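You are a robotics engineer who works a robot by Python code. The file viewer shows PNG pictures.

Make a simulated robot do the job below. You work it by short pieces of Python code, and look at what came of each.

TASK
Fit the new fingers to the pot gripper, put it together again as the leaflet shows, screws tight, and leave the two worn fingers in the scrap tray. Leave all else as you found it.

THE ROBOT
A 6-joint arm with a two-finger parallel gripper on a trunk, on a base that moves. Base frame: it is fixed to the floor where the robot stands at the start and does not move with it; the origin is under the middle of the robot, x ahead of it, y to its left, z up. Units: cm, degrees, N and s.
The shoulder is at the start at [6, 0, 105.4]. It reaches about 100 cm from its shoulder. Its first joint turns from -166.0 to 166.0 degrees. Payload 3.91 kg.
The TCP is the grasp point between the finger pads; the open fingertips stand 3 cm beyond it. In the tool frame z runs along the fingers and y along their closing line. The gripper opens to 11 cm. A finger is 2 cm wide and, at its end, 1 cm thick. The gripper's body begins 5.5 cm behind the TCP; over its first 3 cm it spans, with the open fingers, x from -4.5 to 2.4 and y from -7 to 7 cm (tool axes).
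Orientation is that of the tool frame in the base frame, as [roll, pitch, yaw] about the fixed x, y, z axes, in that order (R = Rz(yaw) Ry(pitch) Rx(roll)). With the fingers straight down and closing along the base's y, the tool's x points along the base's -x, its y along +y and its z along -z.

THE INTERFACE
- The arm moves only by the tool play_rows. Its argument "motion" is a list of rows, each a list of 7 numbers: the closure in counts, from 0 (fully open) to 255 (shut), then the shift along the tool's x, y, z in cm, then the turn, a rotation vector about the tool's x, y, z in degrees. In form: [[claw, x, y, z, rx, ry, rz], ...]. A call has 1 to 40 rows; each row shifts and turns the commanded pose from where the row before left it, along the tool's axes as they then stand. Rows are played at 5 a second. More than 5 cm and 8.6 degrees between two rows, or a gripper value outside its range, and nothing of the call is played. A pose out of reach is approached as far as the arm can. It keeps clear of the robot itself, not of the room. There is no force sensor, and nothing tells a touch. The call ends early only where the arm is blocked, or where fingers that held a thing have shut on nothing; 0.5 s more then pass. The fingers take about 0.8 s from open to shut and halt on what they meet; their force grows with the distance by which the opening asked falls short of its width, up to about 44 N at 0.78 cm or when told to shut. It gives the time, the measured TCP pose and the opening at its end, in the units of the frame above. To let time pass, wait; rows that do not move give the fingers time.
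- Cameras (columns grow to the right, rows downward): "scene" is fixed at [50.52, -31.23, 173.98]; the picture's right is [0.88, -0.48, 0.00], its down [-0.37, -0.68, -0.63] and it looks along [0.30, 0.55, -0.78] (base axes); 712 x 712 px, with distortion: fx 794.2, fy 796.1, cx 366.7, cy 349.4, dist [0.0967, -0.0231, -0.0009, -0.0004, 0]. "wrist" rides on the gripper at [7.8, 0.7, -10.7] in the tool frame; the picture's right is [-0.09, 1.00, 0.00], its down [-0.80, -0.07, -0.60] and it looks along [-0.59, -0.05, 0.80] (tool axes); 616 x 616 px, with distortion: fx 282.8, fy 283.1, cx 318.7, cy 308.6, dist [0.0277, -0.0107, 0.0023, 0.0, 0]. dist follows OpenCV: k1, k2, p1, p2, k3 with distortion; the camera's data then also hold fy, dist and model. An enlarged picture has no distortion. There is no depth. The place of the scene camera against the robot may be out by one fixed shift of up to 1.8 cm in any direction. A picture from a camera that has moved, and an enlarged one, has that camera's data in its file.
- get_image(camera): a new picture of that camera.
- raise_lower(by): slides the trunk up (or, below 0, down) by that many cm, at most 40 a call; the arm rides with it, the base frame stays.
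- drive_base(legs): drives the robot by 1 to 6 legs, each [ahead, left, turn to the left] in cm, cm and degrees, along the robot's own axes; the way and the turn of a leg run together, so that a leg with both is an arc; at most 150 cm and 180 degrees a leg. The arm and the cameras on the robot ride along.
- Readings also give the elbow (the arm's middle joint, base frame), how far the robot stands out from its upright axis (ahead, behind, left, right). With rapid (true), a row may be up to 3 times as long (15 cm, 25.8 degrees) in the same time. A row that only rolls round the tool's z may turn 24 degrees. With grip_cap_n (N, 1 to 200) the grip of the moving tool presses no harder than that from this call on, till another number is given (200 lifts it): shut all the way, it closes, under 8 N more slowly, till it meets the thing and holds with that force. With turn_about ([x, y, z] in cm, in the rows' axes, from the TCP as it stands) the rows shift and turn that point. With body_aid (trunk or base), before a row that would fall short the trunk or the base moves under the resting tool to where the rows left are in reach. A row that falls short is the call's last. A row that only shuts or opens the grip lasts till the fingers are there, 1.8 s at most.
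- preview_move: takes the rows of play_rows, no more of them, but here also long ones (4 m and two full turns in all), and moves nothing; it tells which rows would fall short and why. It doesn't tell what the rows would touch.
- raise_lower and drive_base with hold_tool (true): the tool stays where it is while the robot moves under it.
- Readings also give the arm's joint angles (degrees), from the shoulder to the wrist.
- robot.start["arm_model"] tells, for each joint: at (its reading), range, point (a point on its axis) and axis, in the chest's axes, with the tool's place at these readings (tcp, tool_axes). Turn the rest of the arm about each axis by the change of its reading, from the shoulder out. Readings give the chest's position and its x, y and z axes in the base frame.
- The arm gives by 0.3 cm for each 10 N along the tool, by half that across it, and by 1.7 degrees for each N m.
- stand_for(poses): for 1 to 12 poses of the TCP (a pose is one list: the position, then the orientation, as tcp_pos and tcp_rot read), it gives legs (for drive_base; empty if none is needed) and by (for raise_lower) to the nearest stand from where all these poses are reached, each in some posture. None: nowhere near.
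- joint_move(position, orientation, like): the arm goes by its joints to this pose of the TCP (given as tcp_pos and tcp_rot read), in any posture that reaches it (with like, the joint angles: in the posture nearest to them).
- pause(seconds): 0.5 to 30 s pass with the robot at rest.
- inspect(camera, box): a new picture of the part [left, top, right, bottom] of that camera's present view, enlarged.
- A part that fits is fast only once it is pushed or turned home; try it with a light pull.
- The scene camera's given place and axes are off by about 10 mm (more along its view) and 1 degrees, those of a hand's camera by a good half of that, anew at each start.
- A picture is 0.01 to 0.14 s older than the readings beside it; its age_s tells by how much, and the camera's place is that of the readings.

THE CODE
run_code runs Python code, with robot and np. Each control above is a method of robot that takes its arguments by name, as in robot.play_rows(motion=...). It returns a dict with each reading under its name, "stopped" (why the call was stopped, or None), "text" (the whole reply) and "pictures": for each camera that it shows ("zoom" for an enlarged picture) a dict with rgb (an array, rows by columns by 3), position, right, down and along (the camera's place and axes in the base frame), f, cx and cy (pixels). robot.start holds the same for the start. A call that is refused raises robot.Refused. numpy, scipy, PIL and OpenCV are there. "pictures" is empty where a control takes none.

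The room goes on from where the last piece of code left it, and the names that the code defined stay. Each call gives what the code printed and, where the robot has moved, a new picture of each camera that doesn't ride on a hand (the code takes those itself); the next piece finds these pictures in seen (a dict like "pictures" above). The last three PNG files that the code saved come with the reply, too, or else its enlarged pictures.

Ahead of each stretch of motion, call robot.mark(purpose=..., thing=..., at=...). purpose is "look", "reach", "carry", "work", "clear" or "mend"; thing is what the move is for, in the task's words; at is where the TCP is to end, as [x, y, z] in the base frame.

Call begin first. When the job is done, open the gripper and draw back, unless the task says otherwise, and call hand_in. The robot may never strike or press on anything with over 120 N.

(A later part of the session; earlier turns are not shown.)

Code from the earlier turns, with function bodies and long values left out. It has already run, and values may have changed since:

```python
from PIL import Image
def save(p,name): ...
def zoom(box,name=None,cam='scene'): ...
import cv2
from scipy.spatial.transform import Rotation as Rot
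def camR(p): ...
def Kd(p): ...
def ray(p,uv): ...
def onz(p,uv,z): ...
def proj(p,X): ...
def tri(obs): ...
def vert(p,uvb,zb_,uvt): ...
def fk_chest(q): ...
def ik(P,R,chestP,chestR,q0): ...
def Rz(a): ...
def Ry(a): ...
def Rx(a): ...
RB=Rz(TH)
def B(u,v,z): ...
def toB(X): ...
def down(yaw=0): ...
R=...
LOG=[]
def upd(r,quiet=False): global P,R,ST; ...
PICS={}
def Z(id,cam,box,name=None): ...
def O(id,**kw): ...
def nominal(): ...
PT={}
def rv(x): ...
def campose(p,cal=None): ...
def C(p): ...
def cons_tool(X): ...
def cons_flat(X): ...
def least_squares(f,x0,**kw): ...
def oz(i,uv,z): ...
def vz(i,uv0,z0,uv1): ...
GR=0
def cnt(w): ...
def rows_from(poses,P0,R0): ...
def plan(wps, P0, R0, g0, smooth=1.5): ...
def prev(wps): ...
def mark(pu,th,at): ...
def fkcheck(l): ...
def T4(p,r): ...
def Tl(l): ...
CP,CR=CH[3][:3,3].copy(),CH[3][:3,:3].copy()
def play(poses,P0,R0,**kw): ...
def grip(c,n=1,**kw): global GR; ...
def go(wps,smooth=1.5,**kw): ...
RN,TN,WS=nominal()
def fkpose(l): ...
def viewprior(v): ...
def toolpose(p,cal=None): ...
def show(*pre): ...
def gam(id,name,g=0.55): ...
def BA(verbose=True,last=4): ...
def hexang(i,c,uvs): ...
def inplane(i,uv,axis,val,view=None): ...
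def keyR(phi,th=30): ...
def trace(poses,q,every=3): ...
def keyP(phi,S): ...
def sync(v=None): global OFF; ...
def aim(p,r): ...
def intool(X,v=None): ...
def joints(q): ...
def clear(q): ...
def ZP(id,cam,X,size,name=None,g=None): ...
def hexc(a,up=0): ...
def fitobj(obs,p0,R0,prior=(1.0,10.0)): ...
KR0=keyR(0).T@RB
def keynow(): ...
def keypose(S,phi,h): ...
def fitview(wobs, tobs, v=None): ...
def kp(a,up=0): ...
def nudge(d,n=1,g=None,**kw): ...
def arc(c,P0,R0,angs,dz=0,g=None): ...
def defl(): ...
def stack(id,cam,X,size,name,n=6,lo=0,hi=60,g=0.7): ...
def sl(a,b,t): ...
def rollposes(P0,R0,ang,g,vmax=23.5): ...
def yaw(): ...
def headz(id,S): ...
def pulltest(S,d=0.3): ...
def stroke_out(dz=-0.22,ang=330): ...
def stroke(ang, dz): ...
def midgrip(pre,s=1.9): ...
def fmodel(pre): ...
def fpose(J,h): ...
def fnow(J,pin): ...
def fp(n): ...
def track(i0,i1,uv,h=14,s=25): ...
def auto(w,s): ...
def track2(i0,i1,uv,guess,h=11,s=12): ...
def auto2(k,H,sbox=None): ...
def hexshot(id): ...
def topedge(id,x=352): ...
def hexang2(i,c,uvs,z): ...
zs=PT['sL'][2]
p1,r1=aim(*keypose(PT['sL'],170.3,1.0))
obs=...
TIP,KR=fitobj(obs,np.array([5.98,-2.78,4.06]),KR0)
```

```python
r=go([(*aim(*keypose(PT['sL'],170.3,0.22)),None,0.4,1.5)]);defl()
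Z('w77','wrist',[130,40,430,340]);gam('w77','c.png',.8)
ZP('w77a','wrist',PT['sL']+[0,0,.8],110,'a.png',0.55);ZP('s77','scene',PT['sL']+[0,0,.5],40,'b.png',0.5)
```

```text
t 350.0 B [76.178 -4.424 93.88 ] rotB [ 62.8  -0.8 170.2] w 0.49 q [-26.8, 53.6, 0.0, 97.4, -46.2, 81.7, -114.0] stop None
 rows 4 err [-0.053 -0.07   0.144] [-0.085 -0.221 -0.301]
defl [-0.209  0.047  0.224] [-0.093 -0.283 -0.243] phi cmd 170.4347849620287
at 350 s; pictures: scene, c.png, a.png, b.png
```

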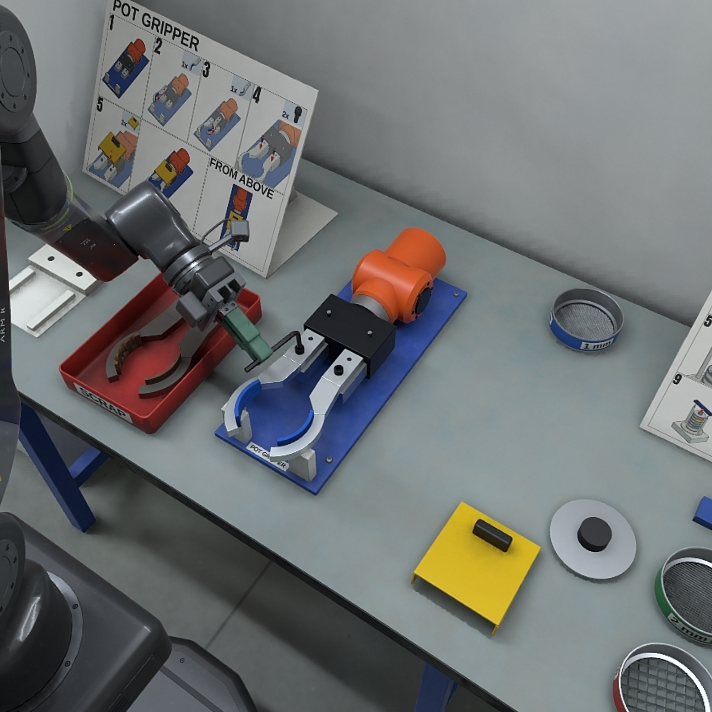

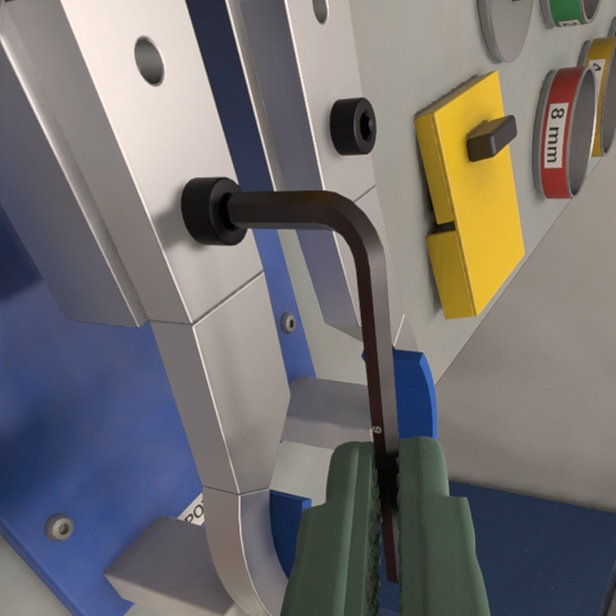

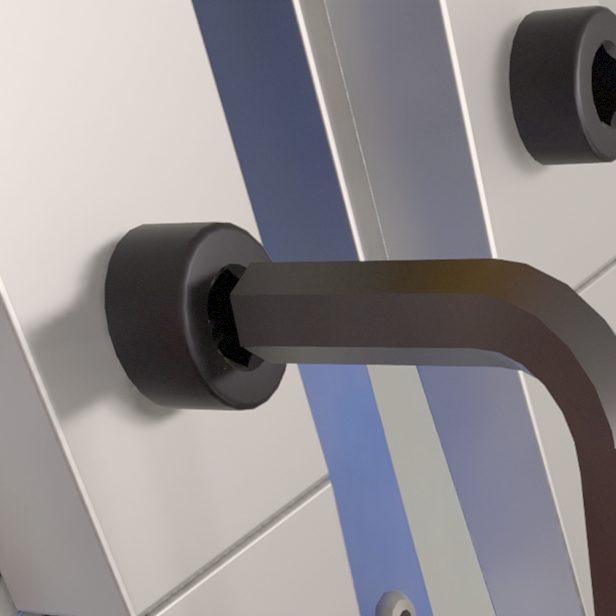

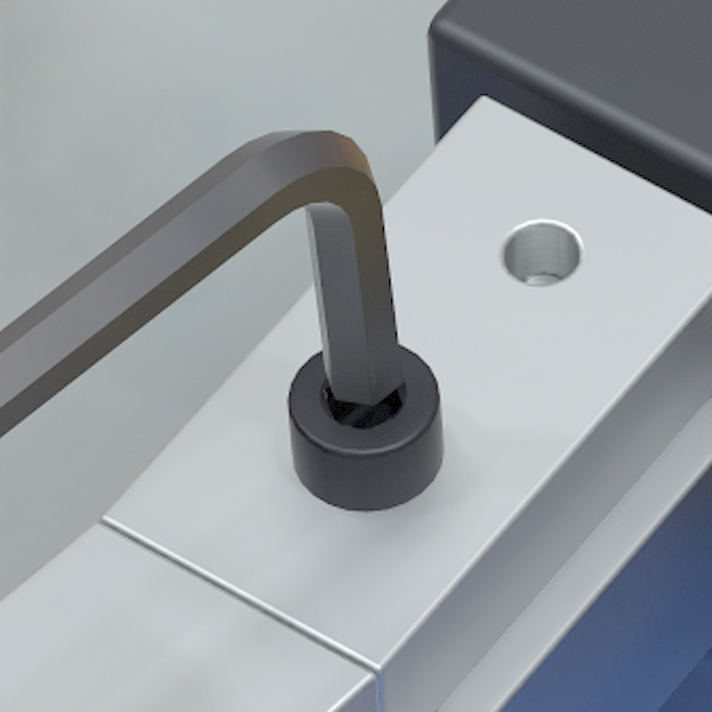

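```python
fitview([('w77a','sL',(240,317)),('w77a','nLsI',(330,477)),('w77','nLp',(150,61.5)),('w77','nLsO',(191,323)),('w77','scrFL',(63.5,528)),('w77','scrFR',(291,323))],[('s77',kp(0),(332,398)),('s77',kp(300),(372,405))])
obs2=obs+[('s77',hexc(0),(332,398)),('s77',hexc(300),(372,405)),('s77',hexc(240),(404,383)),('s77',[hexc(240),hexc(240,2)],(383,212)),('s77',[hexc(60),hexc(60,2)],(306,210)),('s77',[hexc(300),hexc(300,2)],(353,235)),('s77',[[2,0,3.17-.346],[8,0,3.17-.346]],(0,438)),('s76b',[9.09,0,3.17-.346],(321,552))]
TIP,KR=fitobj(obs2,TIP,KR);keynow();show('sL');print(TIP)
```

```text
res [ 0.6  0.2 -0.5 -1.3 -0.6 -0.1  1.1 -0.9 -0.9  1.4  0.8  0.5  1.  -0.6
  0.4 -0.4] [ 0.048  0.101 -0.031  0.02  -0.013 -0.011]
off [-0.058  0.071  0.134] [-0.064 -0.205 -0.278]
fit res [-0.3  0.2  0.3 -0.2 -1.3  0.8  0.7 -0.3 -1.1  1.5 -0.3  0.2  0.4 -1.8
 -0.6 -3.  -0.4 -0.3 -1.   1.2 -0.1  0.7 -0.2 -0.9 -0.8 -1.6 -1.1 -2.
 -0.4 -1.9  2.3] d [-0.003 -0.002  0.007  1.048 -0.321  0.671]
tip [81.628 -7.712 89.402] rot [  1.021  -0.225 170.826]
sL [81.597 -7.736 89.166]
[ 6.022 -2.776  4.185]
at 350 s; pictures: none, as the robot has not moved
```

```python
mark('work','left screw',keypose(PT['sL'],155,-0.4)[0])
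p0=CP+B(-0.03,-0.025,-0.1)
r=play([(p0,CR,GR),(p0+[0,0,-0.13],CR,GR),(p0+[0,0,-0.26],CR,GR),(p0+[0,0,-0.4],CR,GR)],CP,CR);defl()
Z('w78','wrist',[210,100,340,230]);gam('w78','a.png',.6);ZP('s78','scene',PT['sL']+[0,0,.5],40,'b.png',0.5)
```

```text
t 351.2 B [76.088 -4.421 93.37 ] rotB [ 62.8  -0.8 170.1] w 0.49 q [-26.8, 54.3, 0.0, 97.4, -46.3, 81.3, -113.5] stop None
 rows 4 err [-0.112 -0.042  0.134] [-0.085 -0.221 -0.401]
defl [-0.218  0.039  0.163] [-0.173 -0.254 -0.245] phi cmd 171.10322666202563
at 351 s; pictures: scene, a.png, b.png
```

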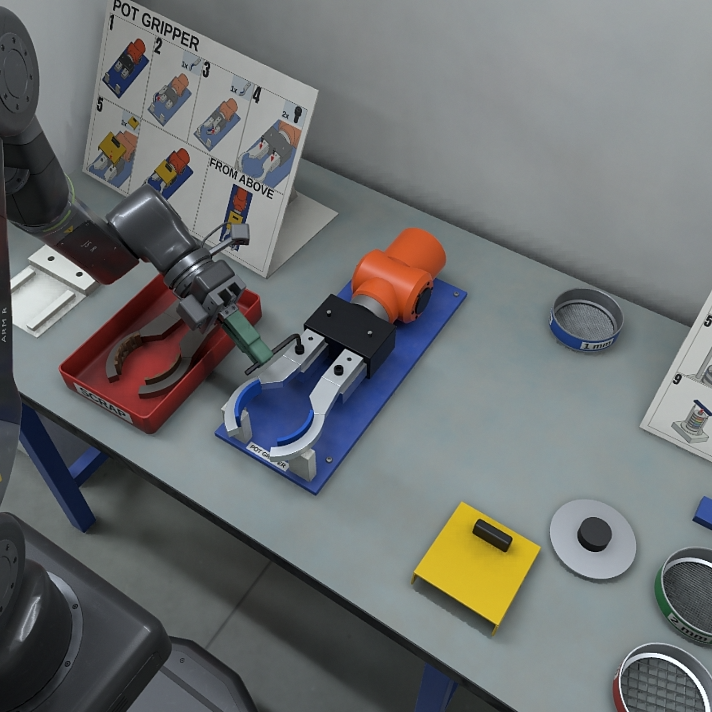

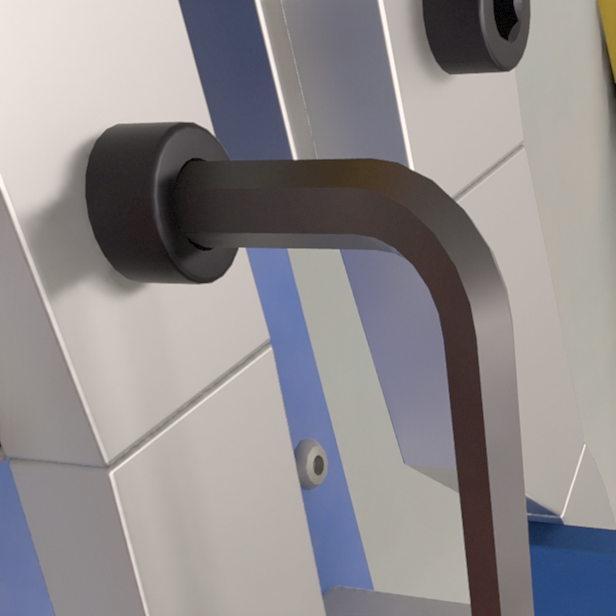

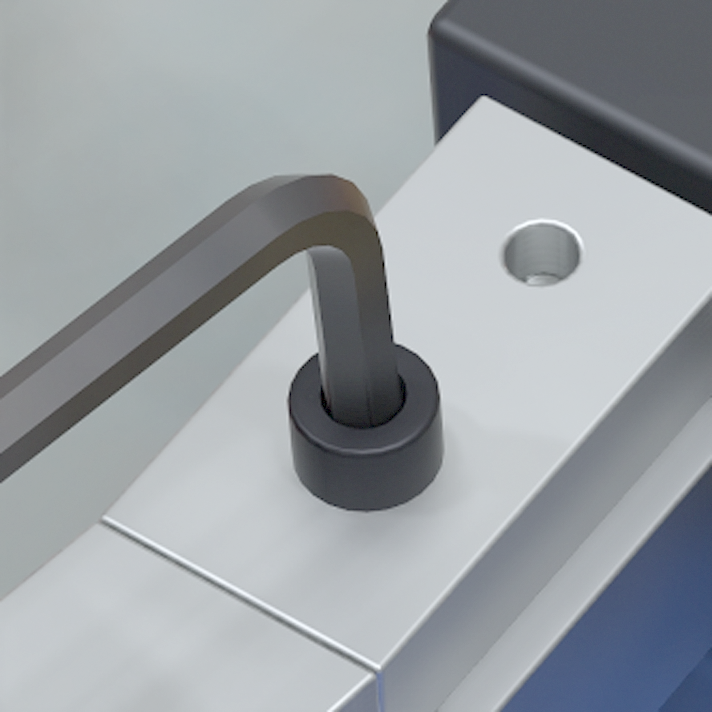

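```python
def lag():
    pf,rf=fkpose(ST);p=PICS['lagpic'];rs=[rf,R,camR(p)@RN.T]
    return np.mean([toB(Rot.from_matrix(x@CR.T).as_rotvec(degrees=True)) for x in rs],0),toB(pf-CP)
def keyedge():
    g=cv2.GaussianBlur(PICS['lagpic']['rgb'].astype(np.float32).mean(2),(0,0),1);return g
def state(tag):
    Z('lagpic','wrist',[210,100,340,230]);PICS[tag]=PICS['lagpic'];ZP(tag+'s','scene',SCUR+B(-3,1,2),110);l=lag();print(tag,'lag',l[0],l[1],'w',ST['gripper_width']);return l[0][2]
SCUR=PT['sL']
l0=state('tL0')
p0=CP+[0,0,-0.14];AX=p0+CR@TIP
r=play([(p0,CR,GR)]+arc(AX,p0,CR,[-1.5,-3.5,-5]),CP,CR);l=state('tL1');k=1
while l-l0<0.6 and k<4:
    k+=1;r=play(arc(AX,CP,CR,[-1.5,-3]),CP,CR);l=state(f'tL{k}')
def panel(ids,name,g=.6):
    ims=[PICS[i]['rgb'] for i in ids]
    if len(ims)%2: ims.append(ims[-1]*0)
    im=np.vstack([np.hstack(ims[i:i+2]) for i in range(0,len(ims),2)]);Image.fromarray((255*(im/255)**g).astype(np.uint8)).save(name)
panel(['tL0',f'tL{k}'],'a.png');panel(['tL0s',f'tL{k}s'],'b.png')
```

```text
tL0 lag [-0.12  -0.247 -0.308] [-0.218  0.039  0.163] w 0.49
t 352.3 B [76.331 -3.927 93.25 ] rotB [ 62.6  -1.  165.6] w 0.49 q [-26.4, 55.4, 0.0, 93.9, -42.5, 84.4, -113.9] stop None
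 rows 4 err [-0.186 -0.011  0.154] [ 0.141 -0.069  0.095]
tL1 lag [ 0.044 -0.065  0.142] [-0.263  0.019  0.209] w 0.49
t 353.0 B [76.53  -3.875 93.21 ] rotB [ 62.7  -0.8 162.9] w 0.49 q [-26.0, 56.0, 0.0, 91.9, -40.4, 86.2, -113.6] stop None
 rows 2 err [-0.197 -0.222  0.114] [-0.018 -0.237  0.397]
tL2 lag [-0.002 -0.287  0.274] [-0.33  -0.078  0.204] w 0.49
t 353.6 B [76.739 -3.465 93.26 ] rotB [ 62.8  -0.9 159.6] w 0.49 q [-25.5, 56.8, 0.0, 89.4, -38.2, 88.6, -113.6] stop None
 rows 2 err [-0.21  -0.065  0.164] [-0.09  -0.107  0.099]
tL3 lag [-0.116 -0.137  0.075] [-0.269 -0.113  0.235] w 0.49
t 354.4 B [76.945 -3.315 93.32 ] rotB [ 63.   -0.9 156.4] w 0.49 q [-25.0, 57.7, 0.0, 87.0, -36.0, 90.8, -113.4] stop None
 rows 2 err [-0.24  -0.155  0.224] [-0.279 -0.023 -0.098]
tL4 lag [-0.237 -0.079 -0.119] [-0.325 -0.099  0.167] w 0.49
at 354 s; pictures: scene, a.png, b.png
```

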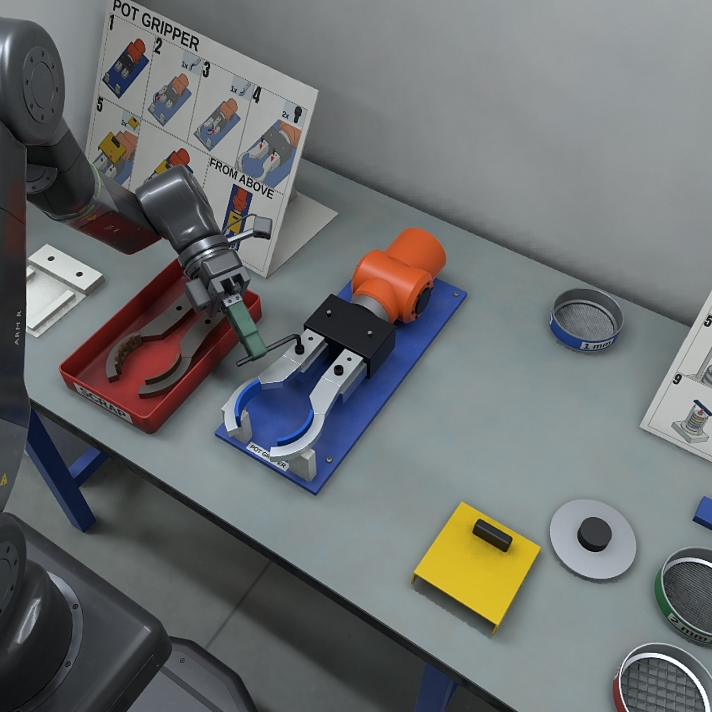

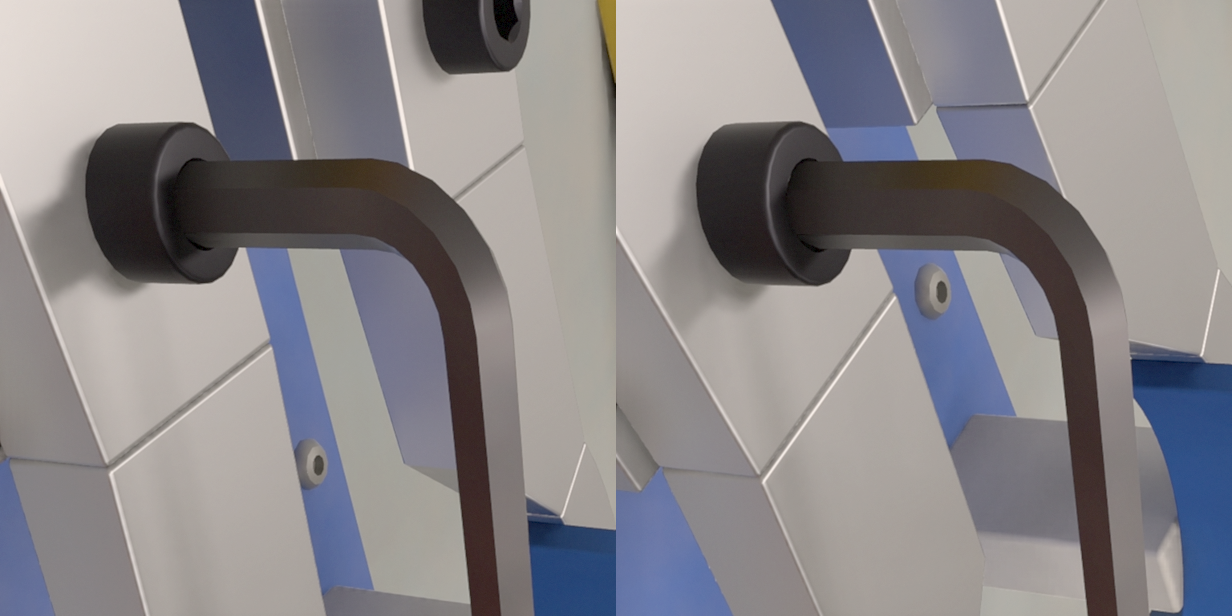

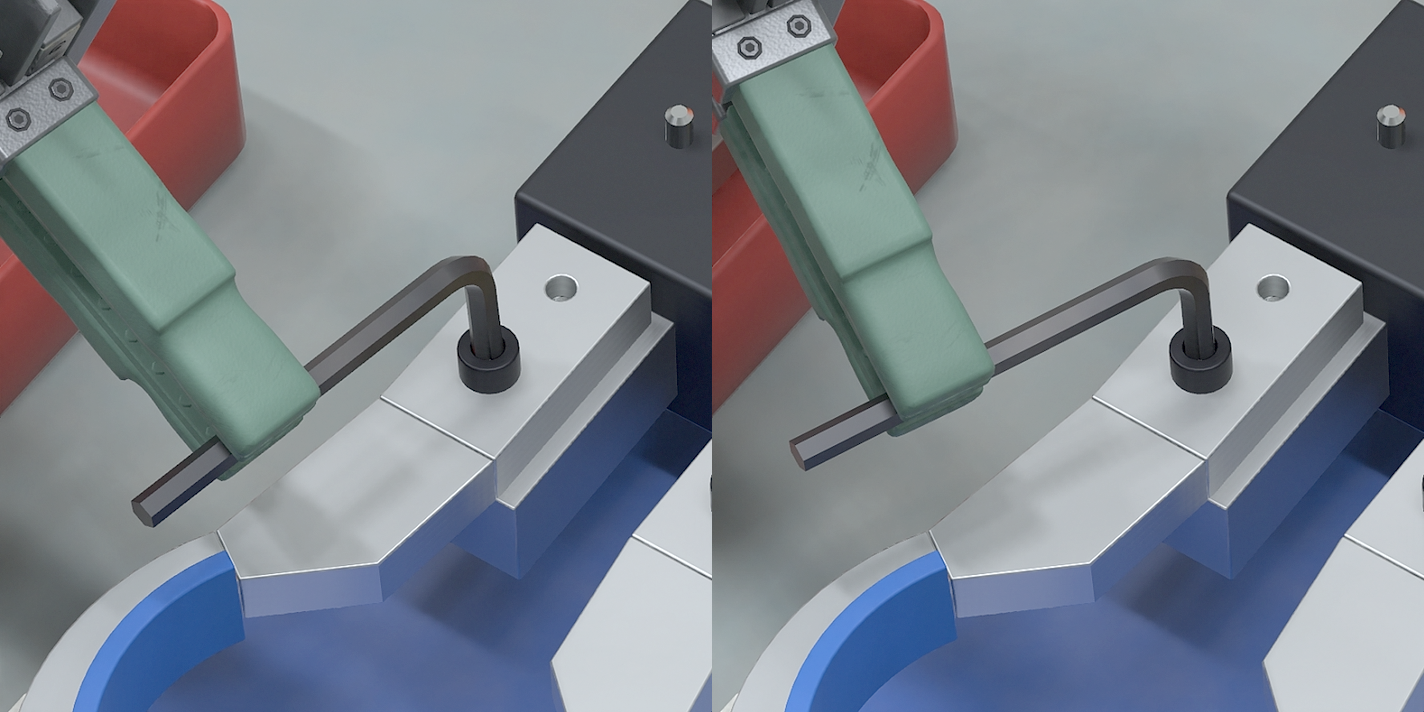

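```python
from scipy.ndimage import map_coordinates
def facet(id,S,Ns=(24,),cen=None):
    p=C(id);g=cv2.GaussianBlur(PICS[id].get('f32',PICS[id]['rgb']).astype(np.float32).mean(2),(0,0),0.8);z=88.37
    az=np.arctan2(*(toB(p['position']-S)[1::-1]));th=az+np.radians(np.linspace(-75,75,300));c=toB(S)[:2].copy()
    for it in range(3):
        rr=np.linspace(0.35,1.0,260) if it==0 else np.linspace(0.58,0.72,120);pts=[]
        for t in th:
            X=np.c_[c[0]+rr*np.cos(t),c[1]+rr*np.sin(t),rr*0+z]@RB.T;uv=proj(p,X);v=map_coordinates(g,[uv[:,1],uv[:,0]],order=1)
            m=(v[:10].mean()+v[-10:].mean())/2;k=np.argmax(v>m);r_=rr[k-1]+(rr[1]-rr[0])*(m-v[k-1])/(v[k]-v[k-1]+1e-9);pts.append(r_)
        pts=np.array(pts);A=np.c_[np.ones_like(th),np.cos(th),np.sin(th)];s=np.linalg.lstsq(A,pts,rcond=None)[0];c+=s[1:]
    res=pts-np.polyval(np.polyfit(th-az,pts,5),th-az)
    return [(N,round(float(abs((res*np.exp(1j*N*th)).mean())*2e4)),round(float(np.degrees(np.angle((res*np.exp(1j*N*th)).mean()))/N%(360/N)),1)) for N in Ns],round(s[0],3)
print(facet('tL0',PT['sL'],(16,18,20,24,28,32)))
for k in range(5): print(k,facet(f'tL{k}',PT['sL']))
for k in range(4): print('loosen',k,facet(f'w20_{k}',PT['sR']))
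for i in ('w14a','w16a'): print(i,facet(i,PT['sL']))
```

```text
([(16, 10, 22.0), (18, 13, 2.0), (20, 11, 2.9), (24, 23, 5.6), (28, 7, 9.8), (32, 4, 2.0)], np.float64(0.657))
0 ([(24, 23, 5.6)], np.float64(0.657))
1 ([(24, 34, 5.3)], np.float64(0.568))
2 ([(24, 20, 7.8)], np.float64(0.575))
3 ([(24, 4, 8.0)], np.float64(0.567))
4 ([(24, 14, 11.1)], np.float64(0.64))
loosen 0 ([(24, 21, 0.8)], np.float64(0.655))
loosen 1 ([(24, 20, 0.7)], np.float64(0.653))
loosen 2 ([(24, 18, 0.9)], np.float64(0.656))
loosen 3 ([(24, 19, 1.0)], np.float64(0.655))
w14a ([(24, 21, 0.2)], np.float64(0.658))
w16a ([(24, 48, 11.1)], np.float64(0.565))
at 354 s; pictures: none, as the robot has not moved
```

```python
def facet(id,S,N=24):
    p=C(id);g=cv2.GaussianBlur(PICS[id].get('f32',PICS[id]['rgb']).astype(np.float32).mean(2),(0,0),0.8);z=88.37
    az=np.arctan2(*(toB(p['position']-S)[1::-1]));th=az+np.radians(np.linspace(-72,72,300));c=toB(S)[:2].copy()
    for it in range(4):
        rr=np.linspace(0.3,1.05,200) if it<2 else np.linspace(0.6,0.71,100)
        X=np.stack([c[0]+np.outer(np.cos(th),rr),c[1]+np.outer(np.sin(th),rr),np.full((len(th),len(rr)),z)],-1).reshape(-1,3)@RB.T
        cc=(X-p['position'])@camR(p);uv=cc[:,:2]/cc[:,2:]*p['f']+[p['cx'],p['cy']];v=map_coordinates(g,[uv[:,1],uv[:,0]],order=1).reshape(len(th),-1)
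        d=np.diff(v,axis=1);rm=(rr[1:]+rr[:-1])/2;w=np.clip(d-0.4*d.max(1,keepdims=True),0,None);pts=(w*rm).sum(1)/w.sum(1)
        A=np.c_[np.cos(th),np.sin(th)];s=np.linalg.lstsq(A,pts-0.655,rcond=None)[0];c+=s
    res=pts-np.polyval(np.polyfit(th-az,pts,5),th-az);F=(res*np.exp(1j*N*th)).mean()
    return round(abs(F)*2e4),round(np.degrees(np.angle(F))/N%(360/N),1),round(res.std()*1e4),round(pts.mean(),3)
for k in range(5): print(k,facet(f'tL{k}',PT['sL']))
for k in range(4): print('loosen R',k,facet(f'w20_{k}',PT['sR']))
for i in ('w14a','w15','w16a','w17'): print(i,facet(i,PT['sL']))
print(hexang2('s18L',(363.5,361.5),[(371,331),(403,354),(333,342)],zs),hexang2('s21s',(521.5,412),[(518,393),(541,401),(499,405)],zs),hexang2('s21s',(173.5,227),[(177,209),(195,222),(156,215)],zs))
```

```text
0 (24, np.float64(5.8), 34, np.float64(0.655))
1 (22, np.float64(6.2), 28, np.float64(0.655))
2 (17, np.float64(4.0), 23, np.float64(0.655))
3 (16, np.float64(1.3), 22, np.float64(0.655))
4 (21, np.float64(13.0), 19, np.float64(0.655))
loosen R 0 (21, np.float64(0.8), 17, np.float64(0.655))
loosen R 1 (22, np.float64(0.5), 17, np.float64(0.655))
loosen R 2 (20, np.float64(0.8), 15, np.float64(0.655))
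loosen R 3 (19, np.float64(0.9), 15, np.float64(0.655))
w14a (22, np.float64(0.3), 17, np.float64(0.655))
w15 (17, np.float64(4.7), 17, np.float64(0.655))
w16a (22, np.float64(5.4), 16, np.float64(0.655))
w17 (19, np.float64(9.5), 20, np.float64(0.654))
(array([25.5, 19.3, 24.2]), np.float64(23.0)) (array([42.5, 40.4, 41. ]), np.float64(41.3)) (array([27.7, 22.3, 22.4]), np.float64(24.1))
at 354 s; pictures: none, as the robot has not moved
```

```python
k=4
for j in range(4):
    k+=1;r=play(arc(AX,CP,CR,[-2,-4.5,-6],dz=-0.08 if j==0 else 0),CP,CR);l=state(f'tL{k}');print('   facet',facet(f'tL{k}',PT['sL']))
    a=cv2.cvtColor(PICS['tL0']['rgb'],cv2.COLOR_RGB2GRAY).astype(float);b_=cv2.cvtColor(PICS[f'tL{k}']['rgb'],cv2.COLOR_RGB2GRAY).astype(float)
    sh=np.diff(b_[140:185,325:345].mean(1)).argmin()-np.diff(a[140:185,325:345].mean(1)).argmin();print('   key shift',sh)
    if l>0.55 or abs(sh)>3 or r['stopped']: break
panel(['tL0',f'tL{k}'],'a.png');panel(['tL0s',f'tL{k}s'],'b.png')
```

```text
t 355.3 B [77.395 -2.796 93.19 ] rotB [ 63.3  -0.7 150.6] w 0.49 q [-24.0, 59.2, 0.0, 82.7, -32.3, 95.0, -112.6] stop None
 rows 3 err [-0.297 -0.078  0.174] [-0.639 -0.02   0.106]
tL5 lag [-0.552  0.012  0.107] [-0.434 -0.216  0.175] w 0.49
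   facet (21, np.float64(7.4), 17, np.float64(0.655))
   key shift 1
t 356.1 B [77.889 -2.426 92.96 ] rotB [ 62.7  -1.1 144.7] w 0.49 q [-22.7, 60.3, 0.0, 78.5, -28.3, 98.6, -111.8] stop None
 rows 3 err [-0.353 -0.095 -0.056] [0.083 0.024 0.197]
tL6 lag [ 0.125 -0.033  0.19 ] [-0.472 -0.207  0.222] w 0.49
   facet (21, np.float64(2.4), 17, np.float64(0.655))
   key shift 1
t 356.9 B [78.413 -2.129 93.15 ] rotB [ 63.   -1.3 138.6] w 0.49 q [-21.3, 62.0, 0.0, 74.0, -24.5, 103.0, -110.3] stop None
 rows 3 err [-0.417 -0.125  0.134] [-0.007  0.364  0.103]
tL7 lag [-0.03   0.357  0.061] [-0.525 -0.222  0.19 ] w 0.49
   facet (22, np.float64(11.9), 17, np.float64(0.655))
   key shift 2
t 358.1 B [78.985 -1.994 93.13 ] rotB [ 63.   -1.3 132.5] w 0.49 q [-19.8, 63.4, 0.0, 69.9, -20.8, 106.7, -108.3] stop None
 rows 3 err [-0.464 -0.254  0.114] [0.031 0.363 0.003]
tL8 lag [0.03  0.331 0.005] [-0.562 -0.247  0.151] w 0.49
   facet (22, np.float64(6.6), 18, np.float64(0.655))
   key shift 3
at 358 s; pictures: scene, a.png, b.png
```

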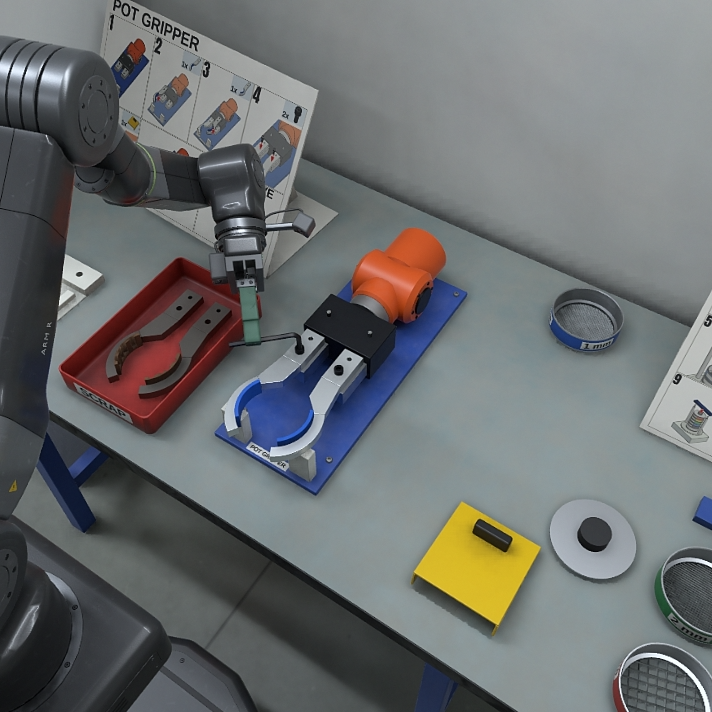

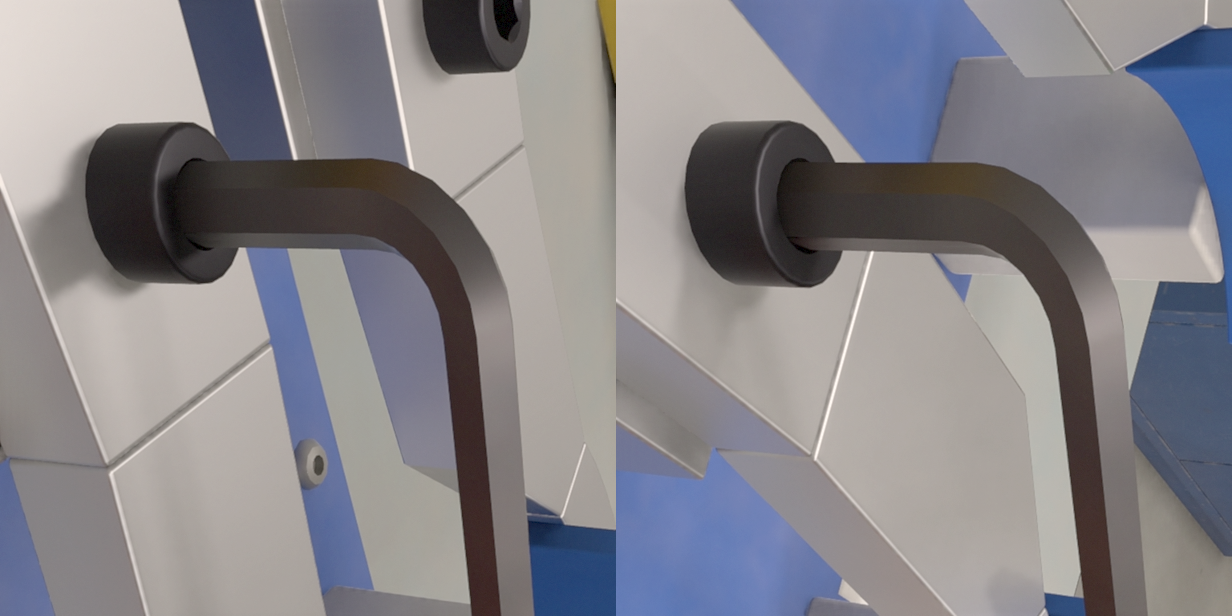

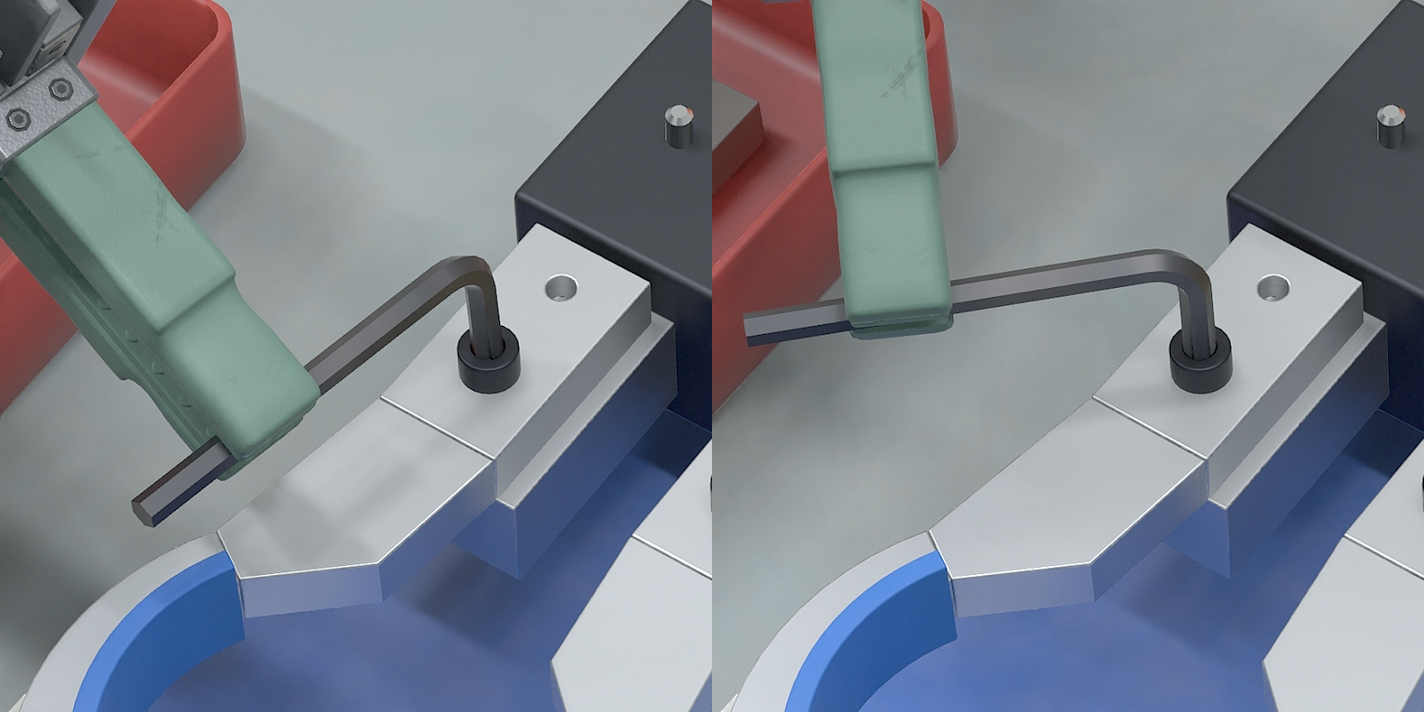

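```python
def headh(id,S,top=True):
    p=C(id);im=PICS[id].get('f32',PICS[id]['rgb']).astype(np.float32).mean(2);g=cv2.GaussianBlur(im,(0,0),0.7)
    az=np.arctan2(*(toB(p['position']-S)[1::-1]));c=toB(S);out=[]
    for a0,z0,rad in ((az,c[2]-0.8,0.65),(az+np.pi,c[2]-0.02,0.64))[:2 if top else 1]:
        th=a0+np.radians(np.linspace(-50,50,120));zz=np.linspace(-0.13,0.13,120)
        X=np.stack([np.outer(c[0]+rad*np.cos(th),zz*0+1),np.outer(c[1]+rad*np.sin(th),zz*0+1),np.outer(th*0+1,z0+zz)],-1).reshape(-1,3)@RB.T
        cc=(X-p['position'])@camR(p);uv=cc[:,:2]/cc[:,2:]*p['f']+[p['cx'],p['cy']];v=map_coordinates(g,[uv[:,1],uv[:,0]],order=1).reshape(len(th),-1).mean(0)
        d=np.abs(np.diff(v));w=np.clip(d-0.5*d.max(),0,None);out.append((w*(zz[1:]+zz[:-1])/2).sum()/w.sum()*2880)
    return np.round(out),round(np.mean(out))
for i in('s7L','s18L','s67L','s73L'): print(i,headh(i,PT['sL']))
for i in('s7R','s73R'): print(i,headh(i,PT['sR']))
print('s21s',headh('s21s',PT['sL']),headh('s21s',PT['sR']),'ss1',headh('ss1',PT['sL']),headh('ss1',PT['sR']))
stack('s79','scene',PT['sL']+[0,0,.5],40,'a.png',hi=120)
for i in('s12','s14','s77','s78','s79'): print(i,headh(i,PT['sL'],False))
```

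```text
s7L (array([17., 10.]), 13)
s18L (array([104.,  89.]), 97)
s67L (array([ 4., 11.]), 7)
s73L (array([ 4., 11.]), 7)
s7R (array([-55., -63.]), -59)
s73R (array([-73., -57.]), -65)
s21s (array([ 87., 112.]), 99) (array([-32.,  -1.]), -16) ss1 (array([36., 30.]), 33) (array([-39., -37.]), -38)
s12 (array([22.]), 22)
s14 (array([20.]), 20)
s77 (array([10.]), 10)
s78 (array([10.]), 10)
s79 (array([10.]), 10)
at 358 s; pictures: a.png
```

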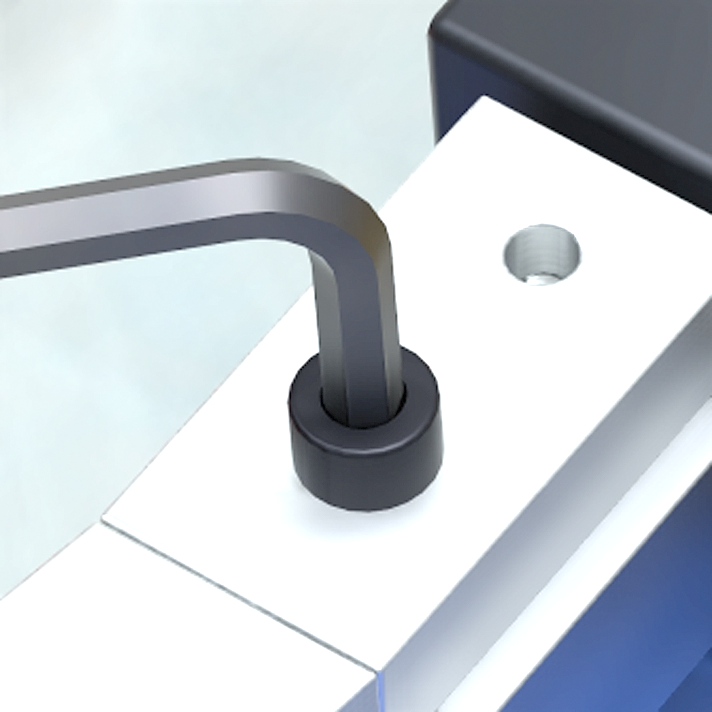

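```python
ps=arc(AX,CP,CR,[2,5,7.5]);ps+=[(ps[-1][0]+[0,0,-0.08],ps[-1][1],GR)]
r=play(ps,CP,CR);l=state('tL9');print('   facet',facet('tL9',PT['sL']))
panel(['tL8','tL9'],'a.png');panel(['tL8s','tL9s'],'b.png');stack('s80','scene',PT['sL']+[0,0,.5],40,'c.png',hi=120)
```

```text
t 359.1 B [78.474 -2.037 93.13 ] rotB [ 62.8  -1.  139.5] w 0.49 q [-21.6, 61.7, 0.0, 74.8, -25.1, 102.0, -110.3] stop None
 rows 4 err [-0.206  0.043  0.194] [-0.056  0.006 -0.501]
tL9 lag [-0.021 -0.061 -0.443] [-0.376 -0.025  0.377] w 0.49
   facet (22, np.float64(6.4), 17, np.float64(0.655))
at 359 s; pictures: scene, a.png, b.png, c.png
```

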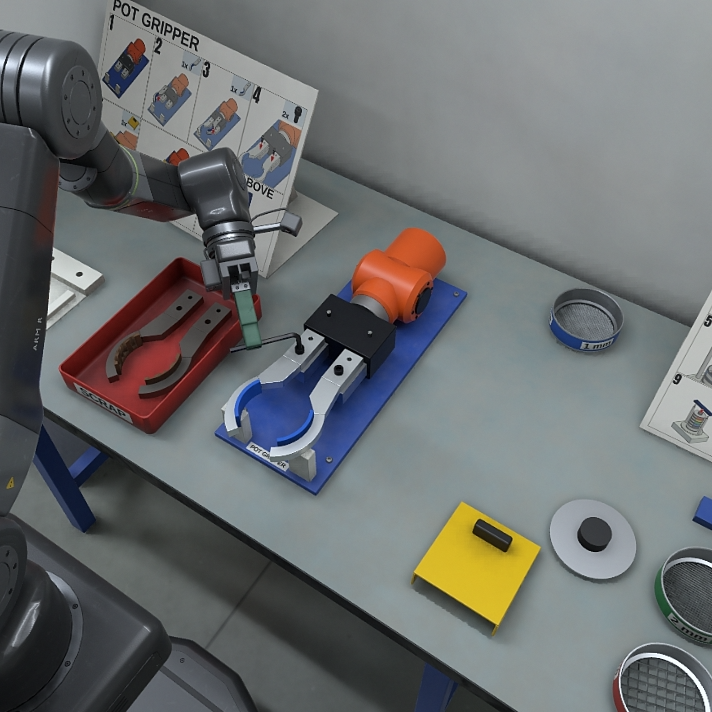

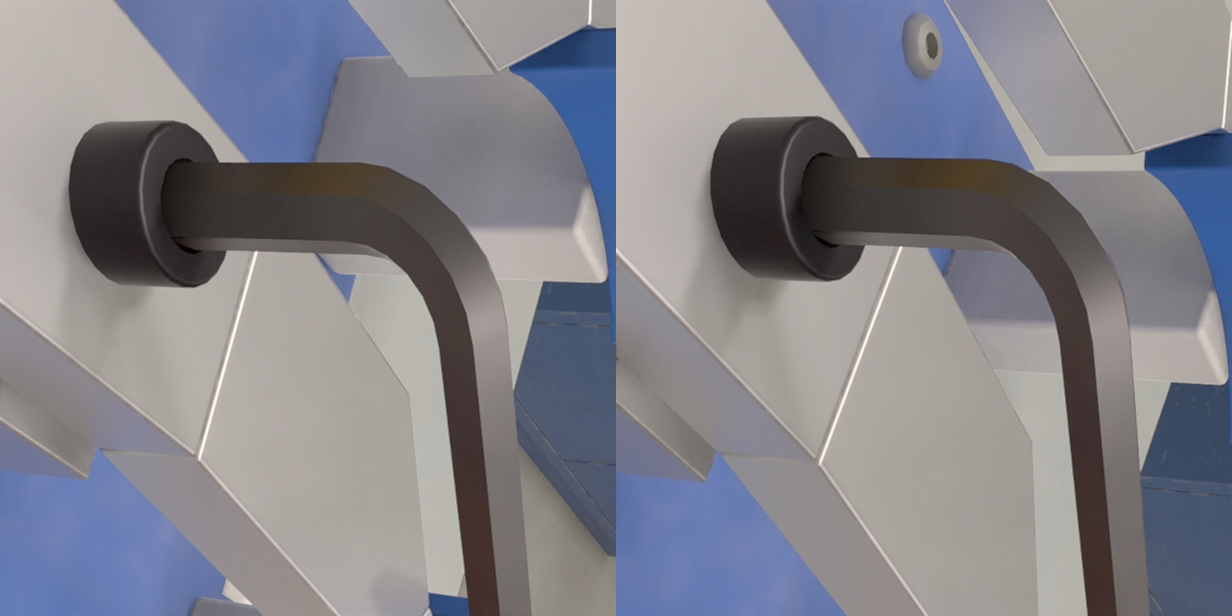

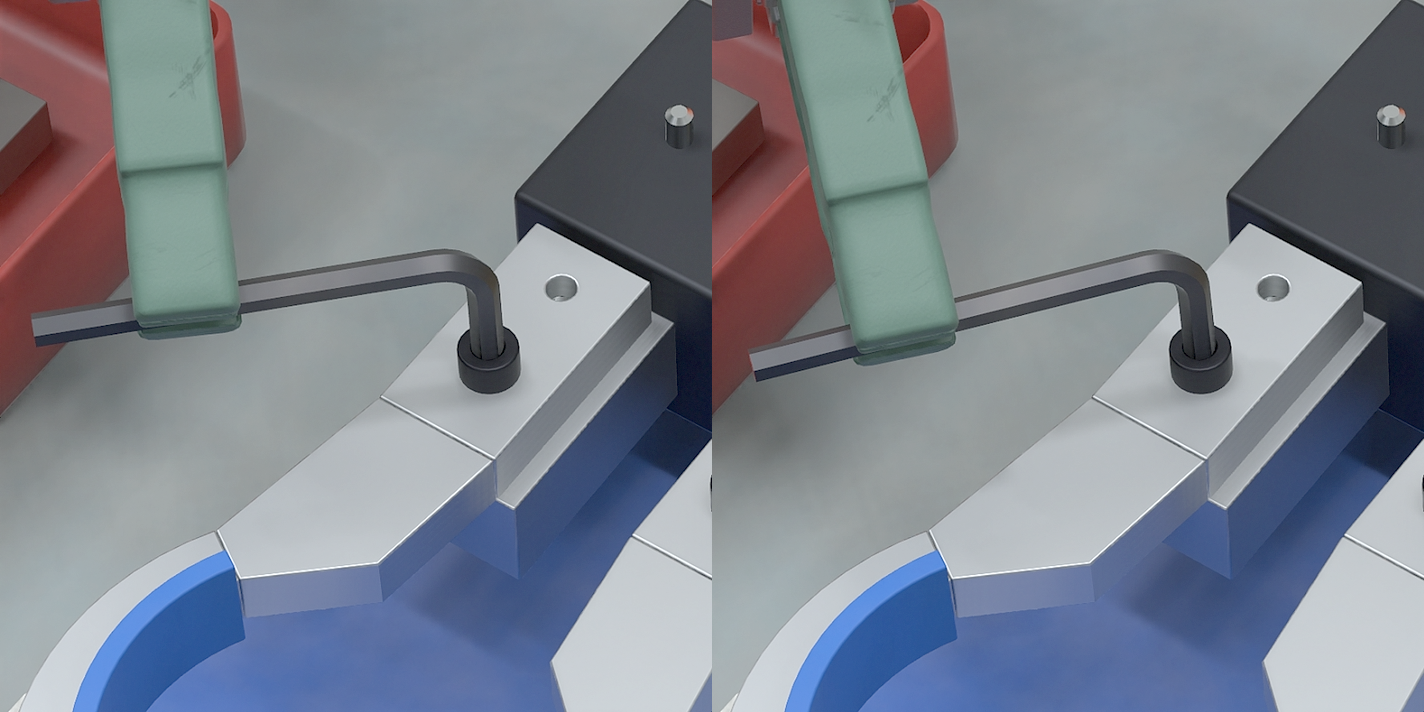

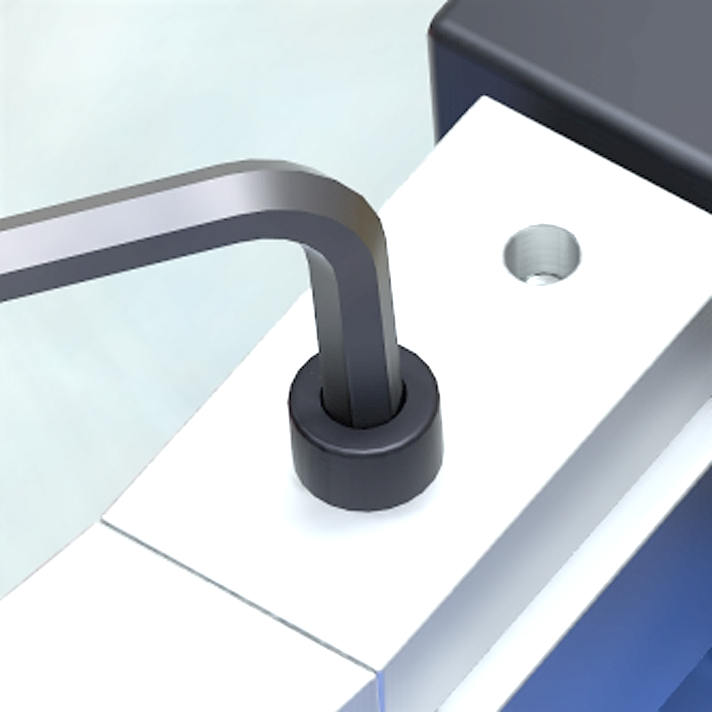

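```python
r=play(arc(AX,CP,CR,[-2,-5.5,-9,-11.5,-13]),CP,CR);l=state('tL10');print('   facet',facet('tL10',PT['sL']))
if l<0.6:
    r=play(arc(AX,CP,CR,[-2,-4,-5.5]),CP,CR);l=state('tL11');print('   facet',facet('tL11',PT['sL']));panel(['tL10','tL11'],'a.png');panel(['tL10s','tL11s'],'b.png')
```

```text
t 360.4 B [79.53 -1.72 93.13] rotB [ 62.9  -1.4 127.2] w 0.5 q [-18.5, 64.6, 0.0, 66.4, -17.4, 109.8, -106.3] stop None
 rows 5 err [-0.507 -0.164  0.194] [0.205 0.339 0.201]
tL10 lag [0.197 0.337 0.267] [-0.673 -0.07   0.333] w 0.5
   facet (22, np.float64(1.4), 18, np.float64(0.655))
t 361.3 B [80.034 -1.628 93.2  ] rotB [ 63.   -1.6 122. ] w 0.5 q [-17.0, 65.7, 0.0, 63.1, -14.0, 112.9, -104.0] stop None
 rows 3 err [-0.607 -0.198  0.264] [0.353 0.508 0.504]
tL11 lag [0.378 0.533 0.433] [-0.767 -0.117  0.362] w 0.5
   facet (23, np.float64(11.8), 18, np.float64(0.655))
at 361 s; pictures: scene, a.png, b.png
```

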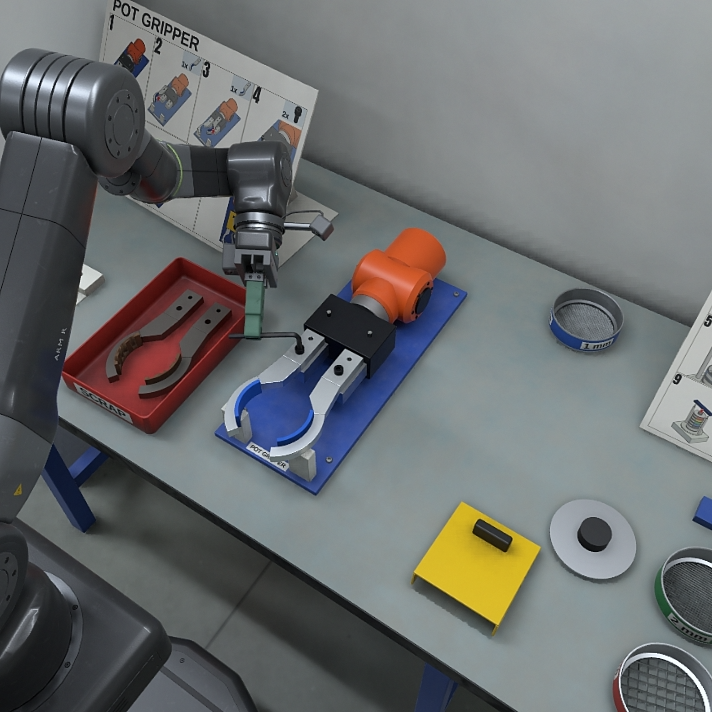

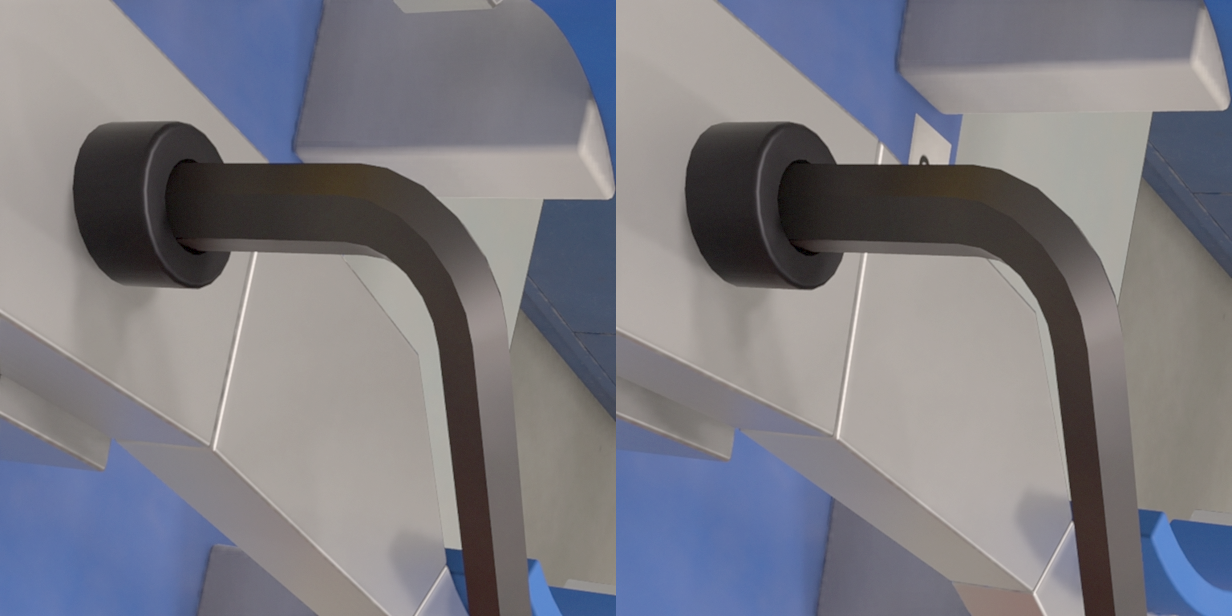

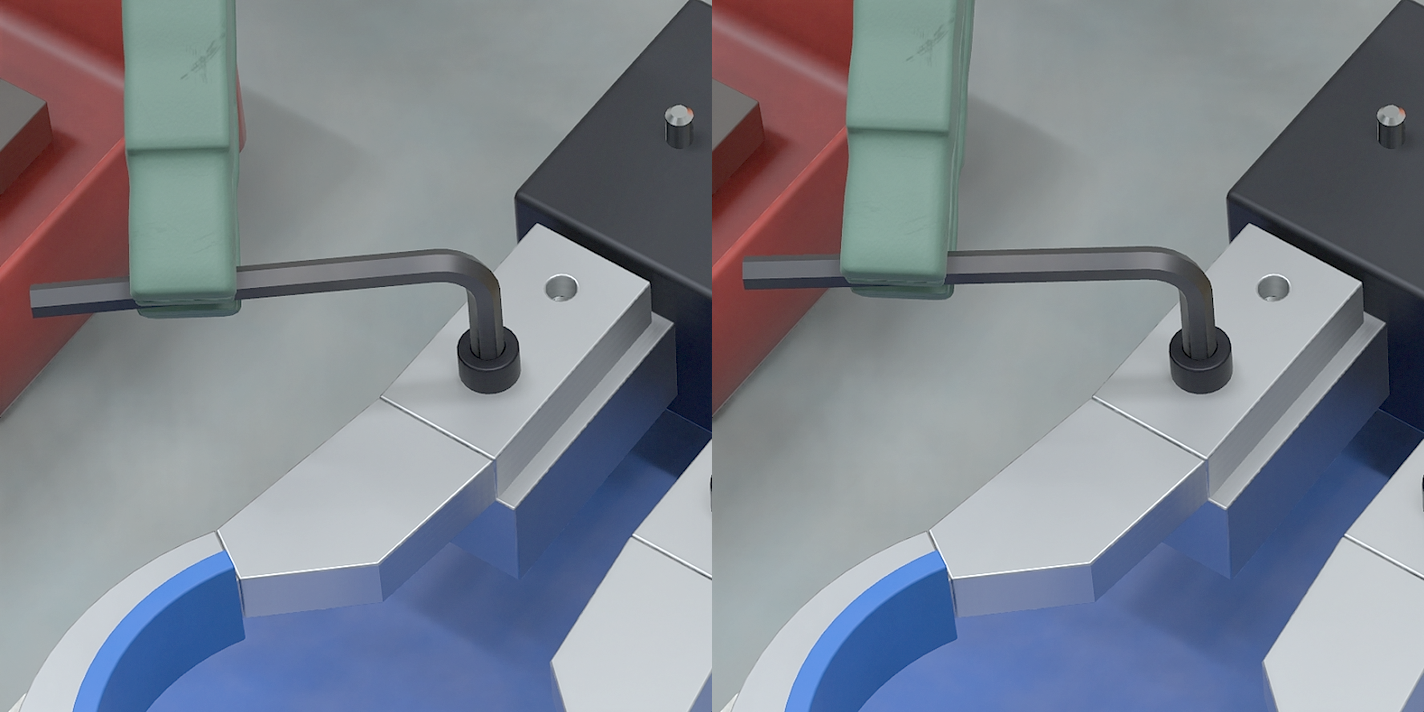

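```python
ps=arc(AX,CP,CR,[2,5.5,8.5]);pa,ra,_=ps[-1]
OFF=(B(-0.15,0.02,0.08),rv(RB@[-0.05,-0.15,-0.1]))
p1,r1=aim(*keypose(PT['sL'],191.8,0.3))
ps+=[(pa+[0,0,z],ra,GR) for z in(0.35,0.8,1.2)];pa=ps[-1][0]
ph=Rot.from_matrix(RB.T@ra@KR).as_euler('xyz',degrees=True)[2];print(ph)
ps+=arc(AX,pa,ra,list(np.array([3,10,18,26,34,42,50,56,60])*(191.8-ph)/60),dz=0.1)
ps+=plan([(p1,r1,None,0.4,1.5)],ps[-1][0],ps[-1][1],GR,1)
r=play(ps,CP,CR);defl()
Z('w81','wrist',[130,40,430,340]);gam('w81','c.png',.8)
ZP('w81a','wrist',PT['sL']+[0,0,.8],110,'a.png',0.55);ZP('s81','scene',PT['sL']+[0,0,.5],40,'b.png',0.5)
```

```text
130.60322666202563
t 364.9 B [75.226 -6.592 93.87 ] rotB [  62.    -0.6 -168.9] w 0.49 q [-25.5, 48.8, 0.0, 113.2, -67.6, 67.7, -109.5] stop None
 rows 17 err [-0.198 -0.003 -0.005] [-0.287 -0.201 -0.206]
defl [-0.152 -0.018  0.167] [-0.314 -0.239 -0.196] phi cmd 191.90009507018462
at 365 s; pictures: scene, c.png, a.png, b.png
```

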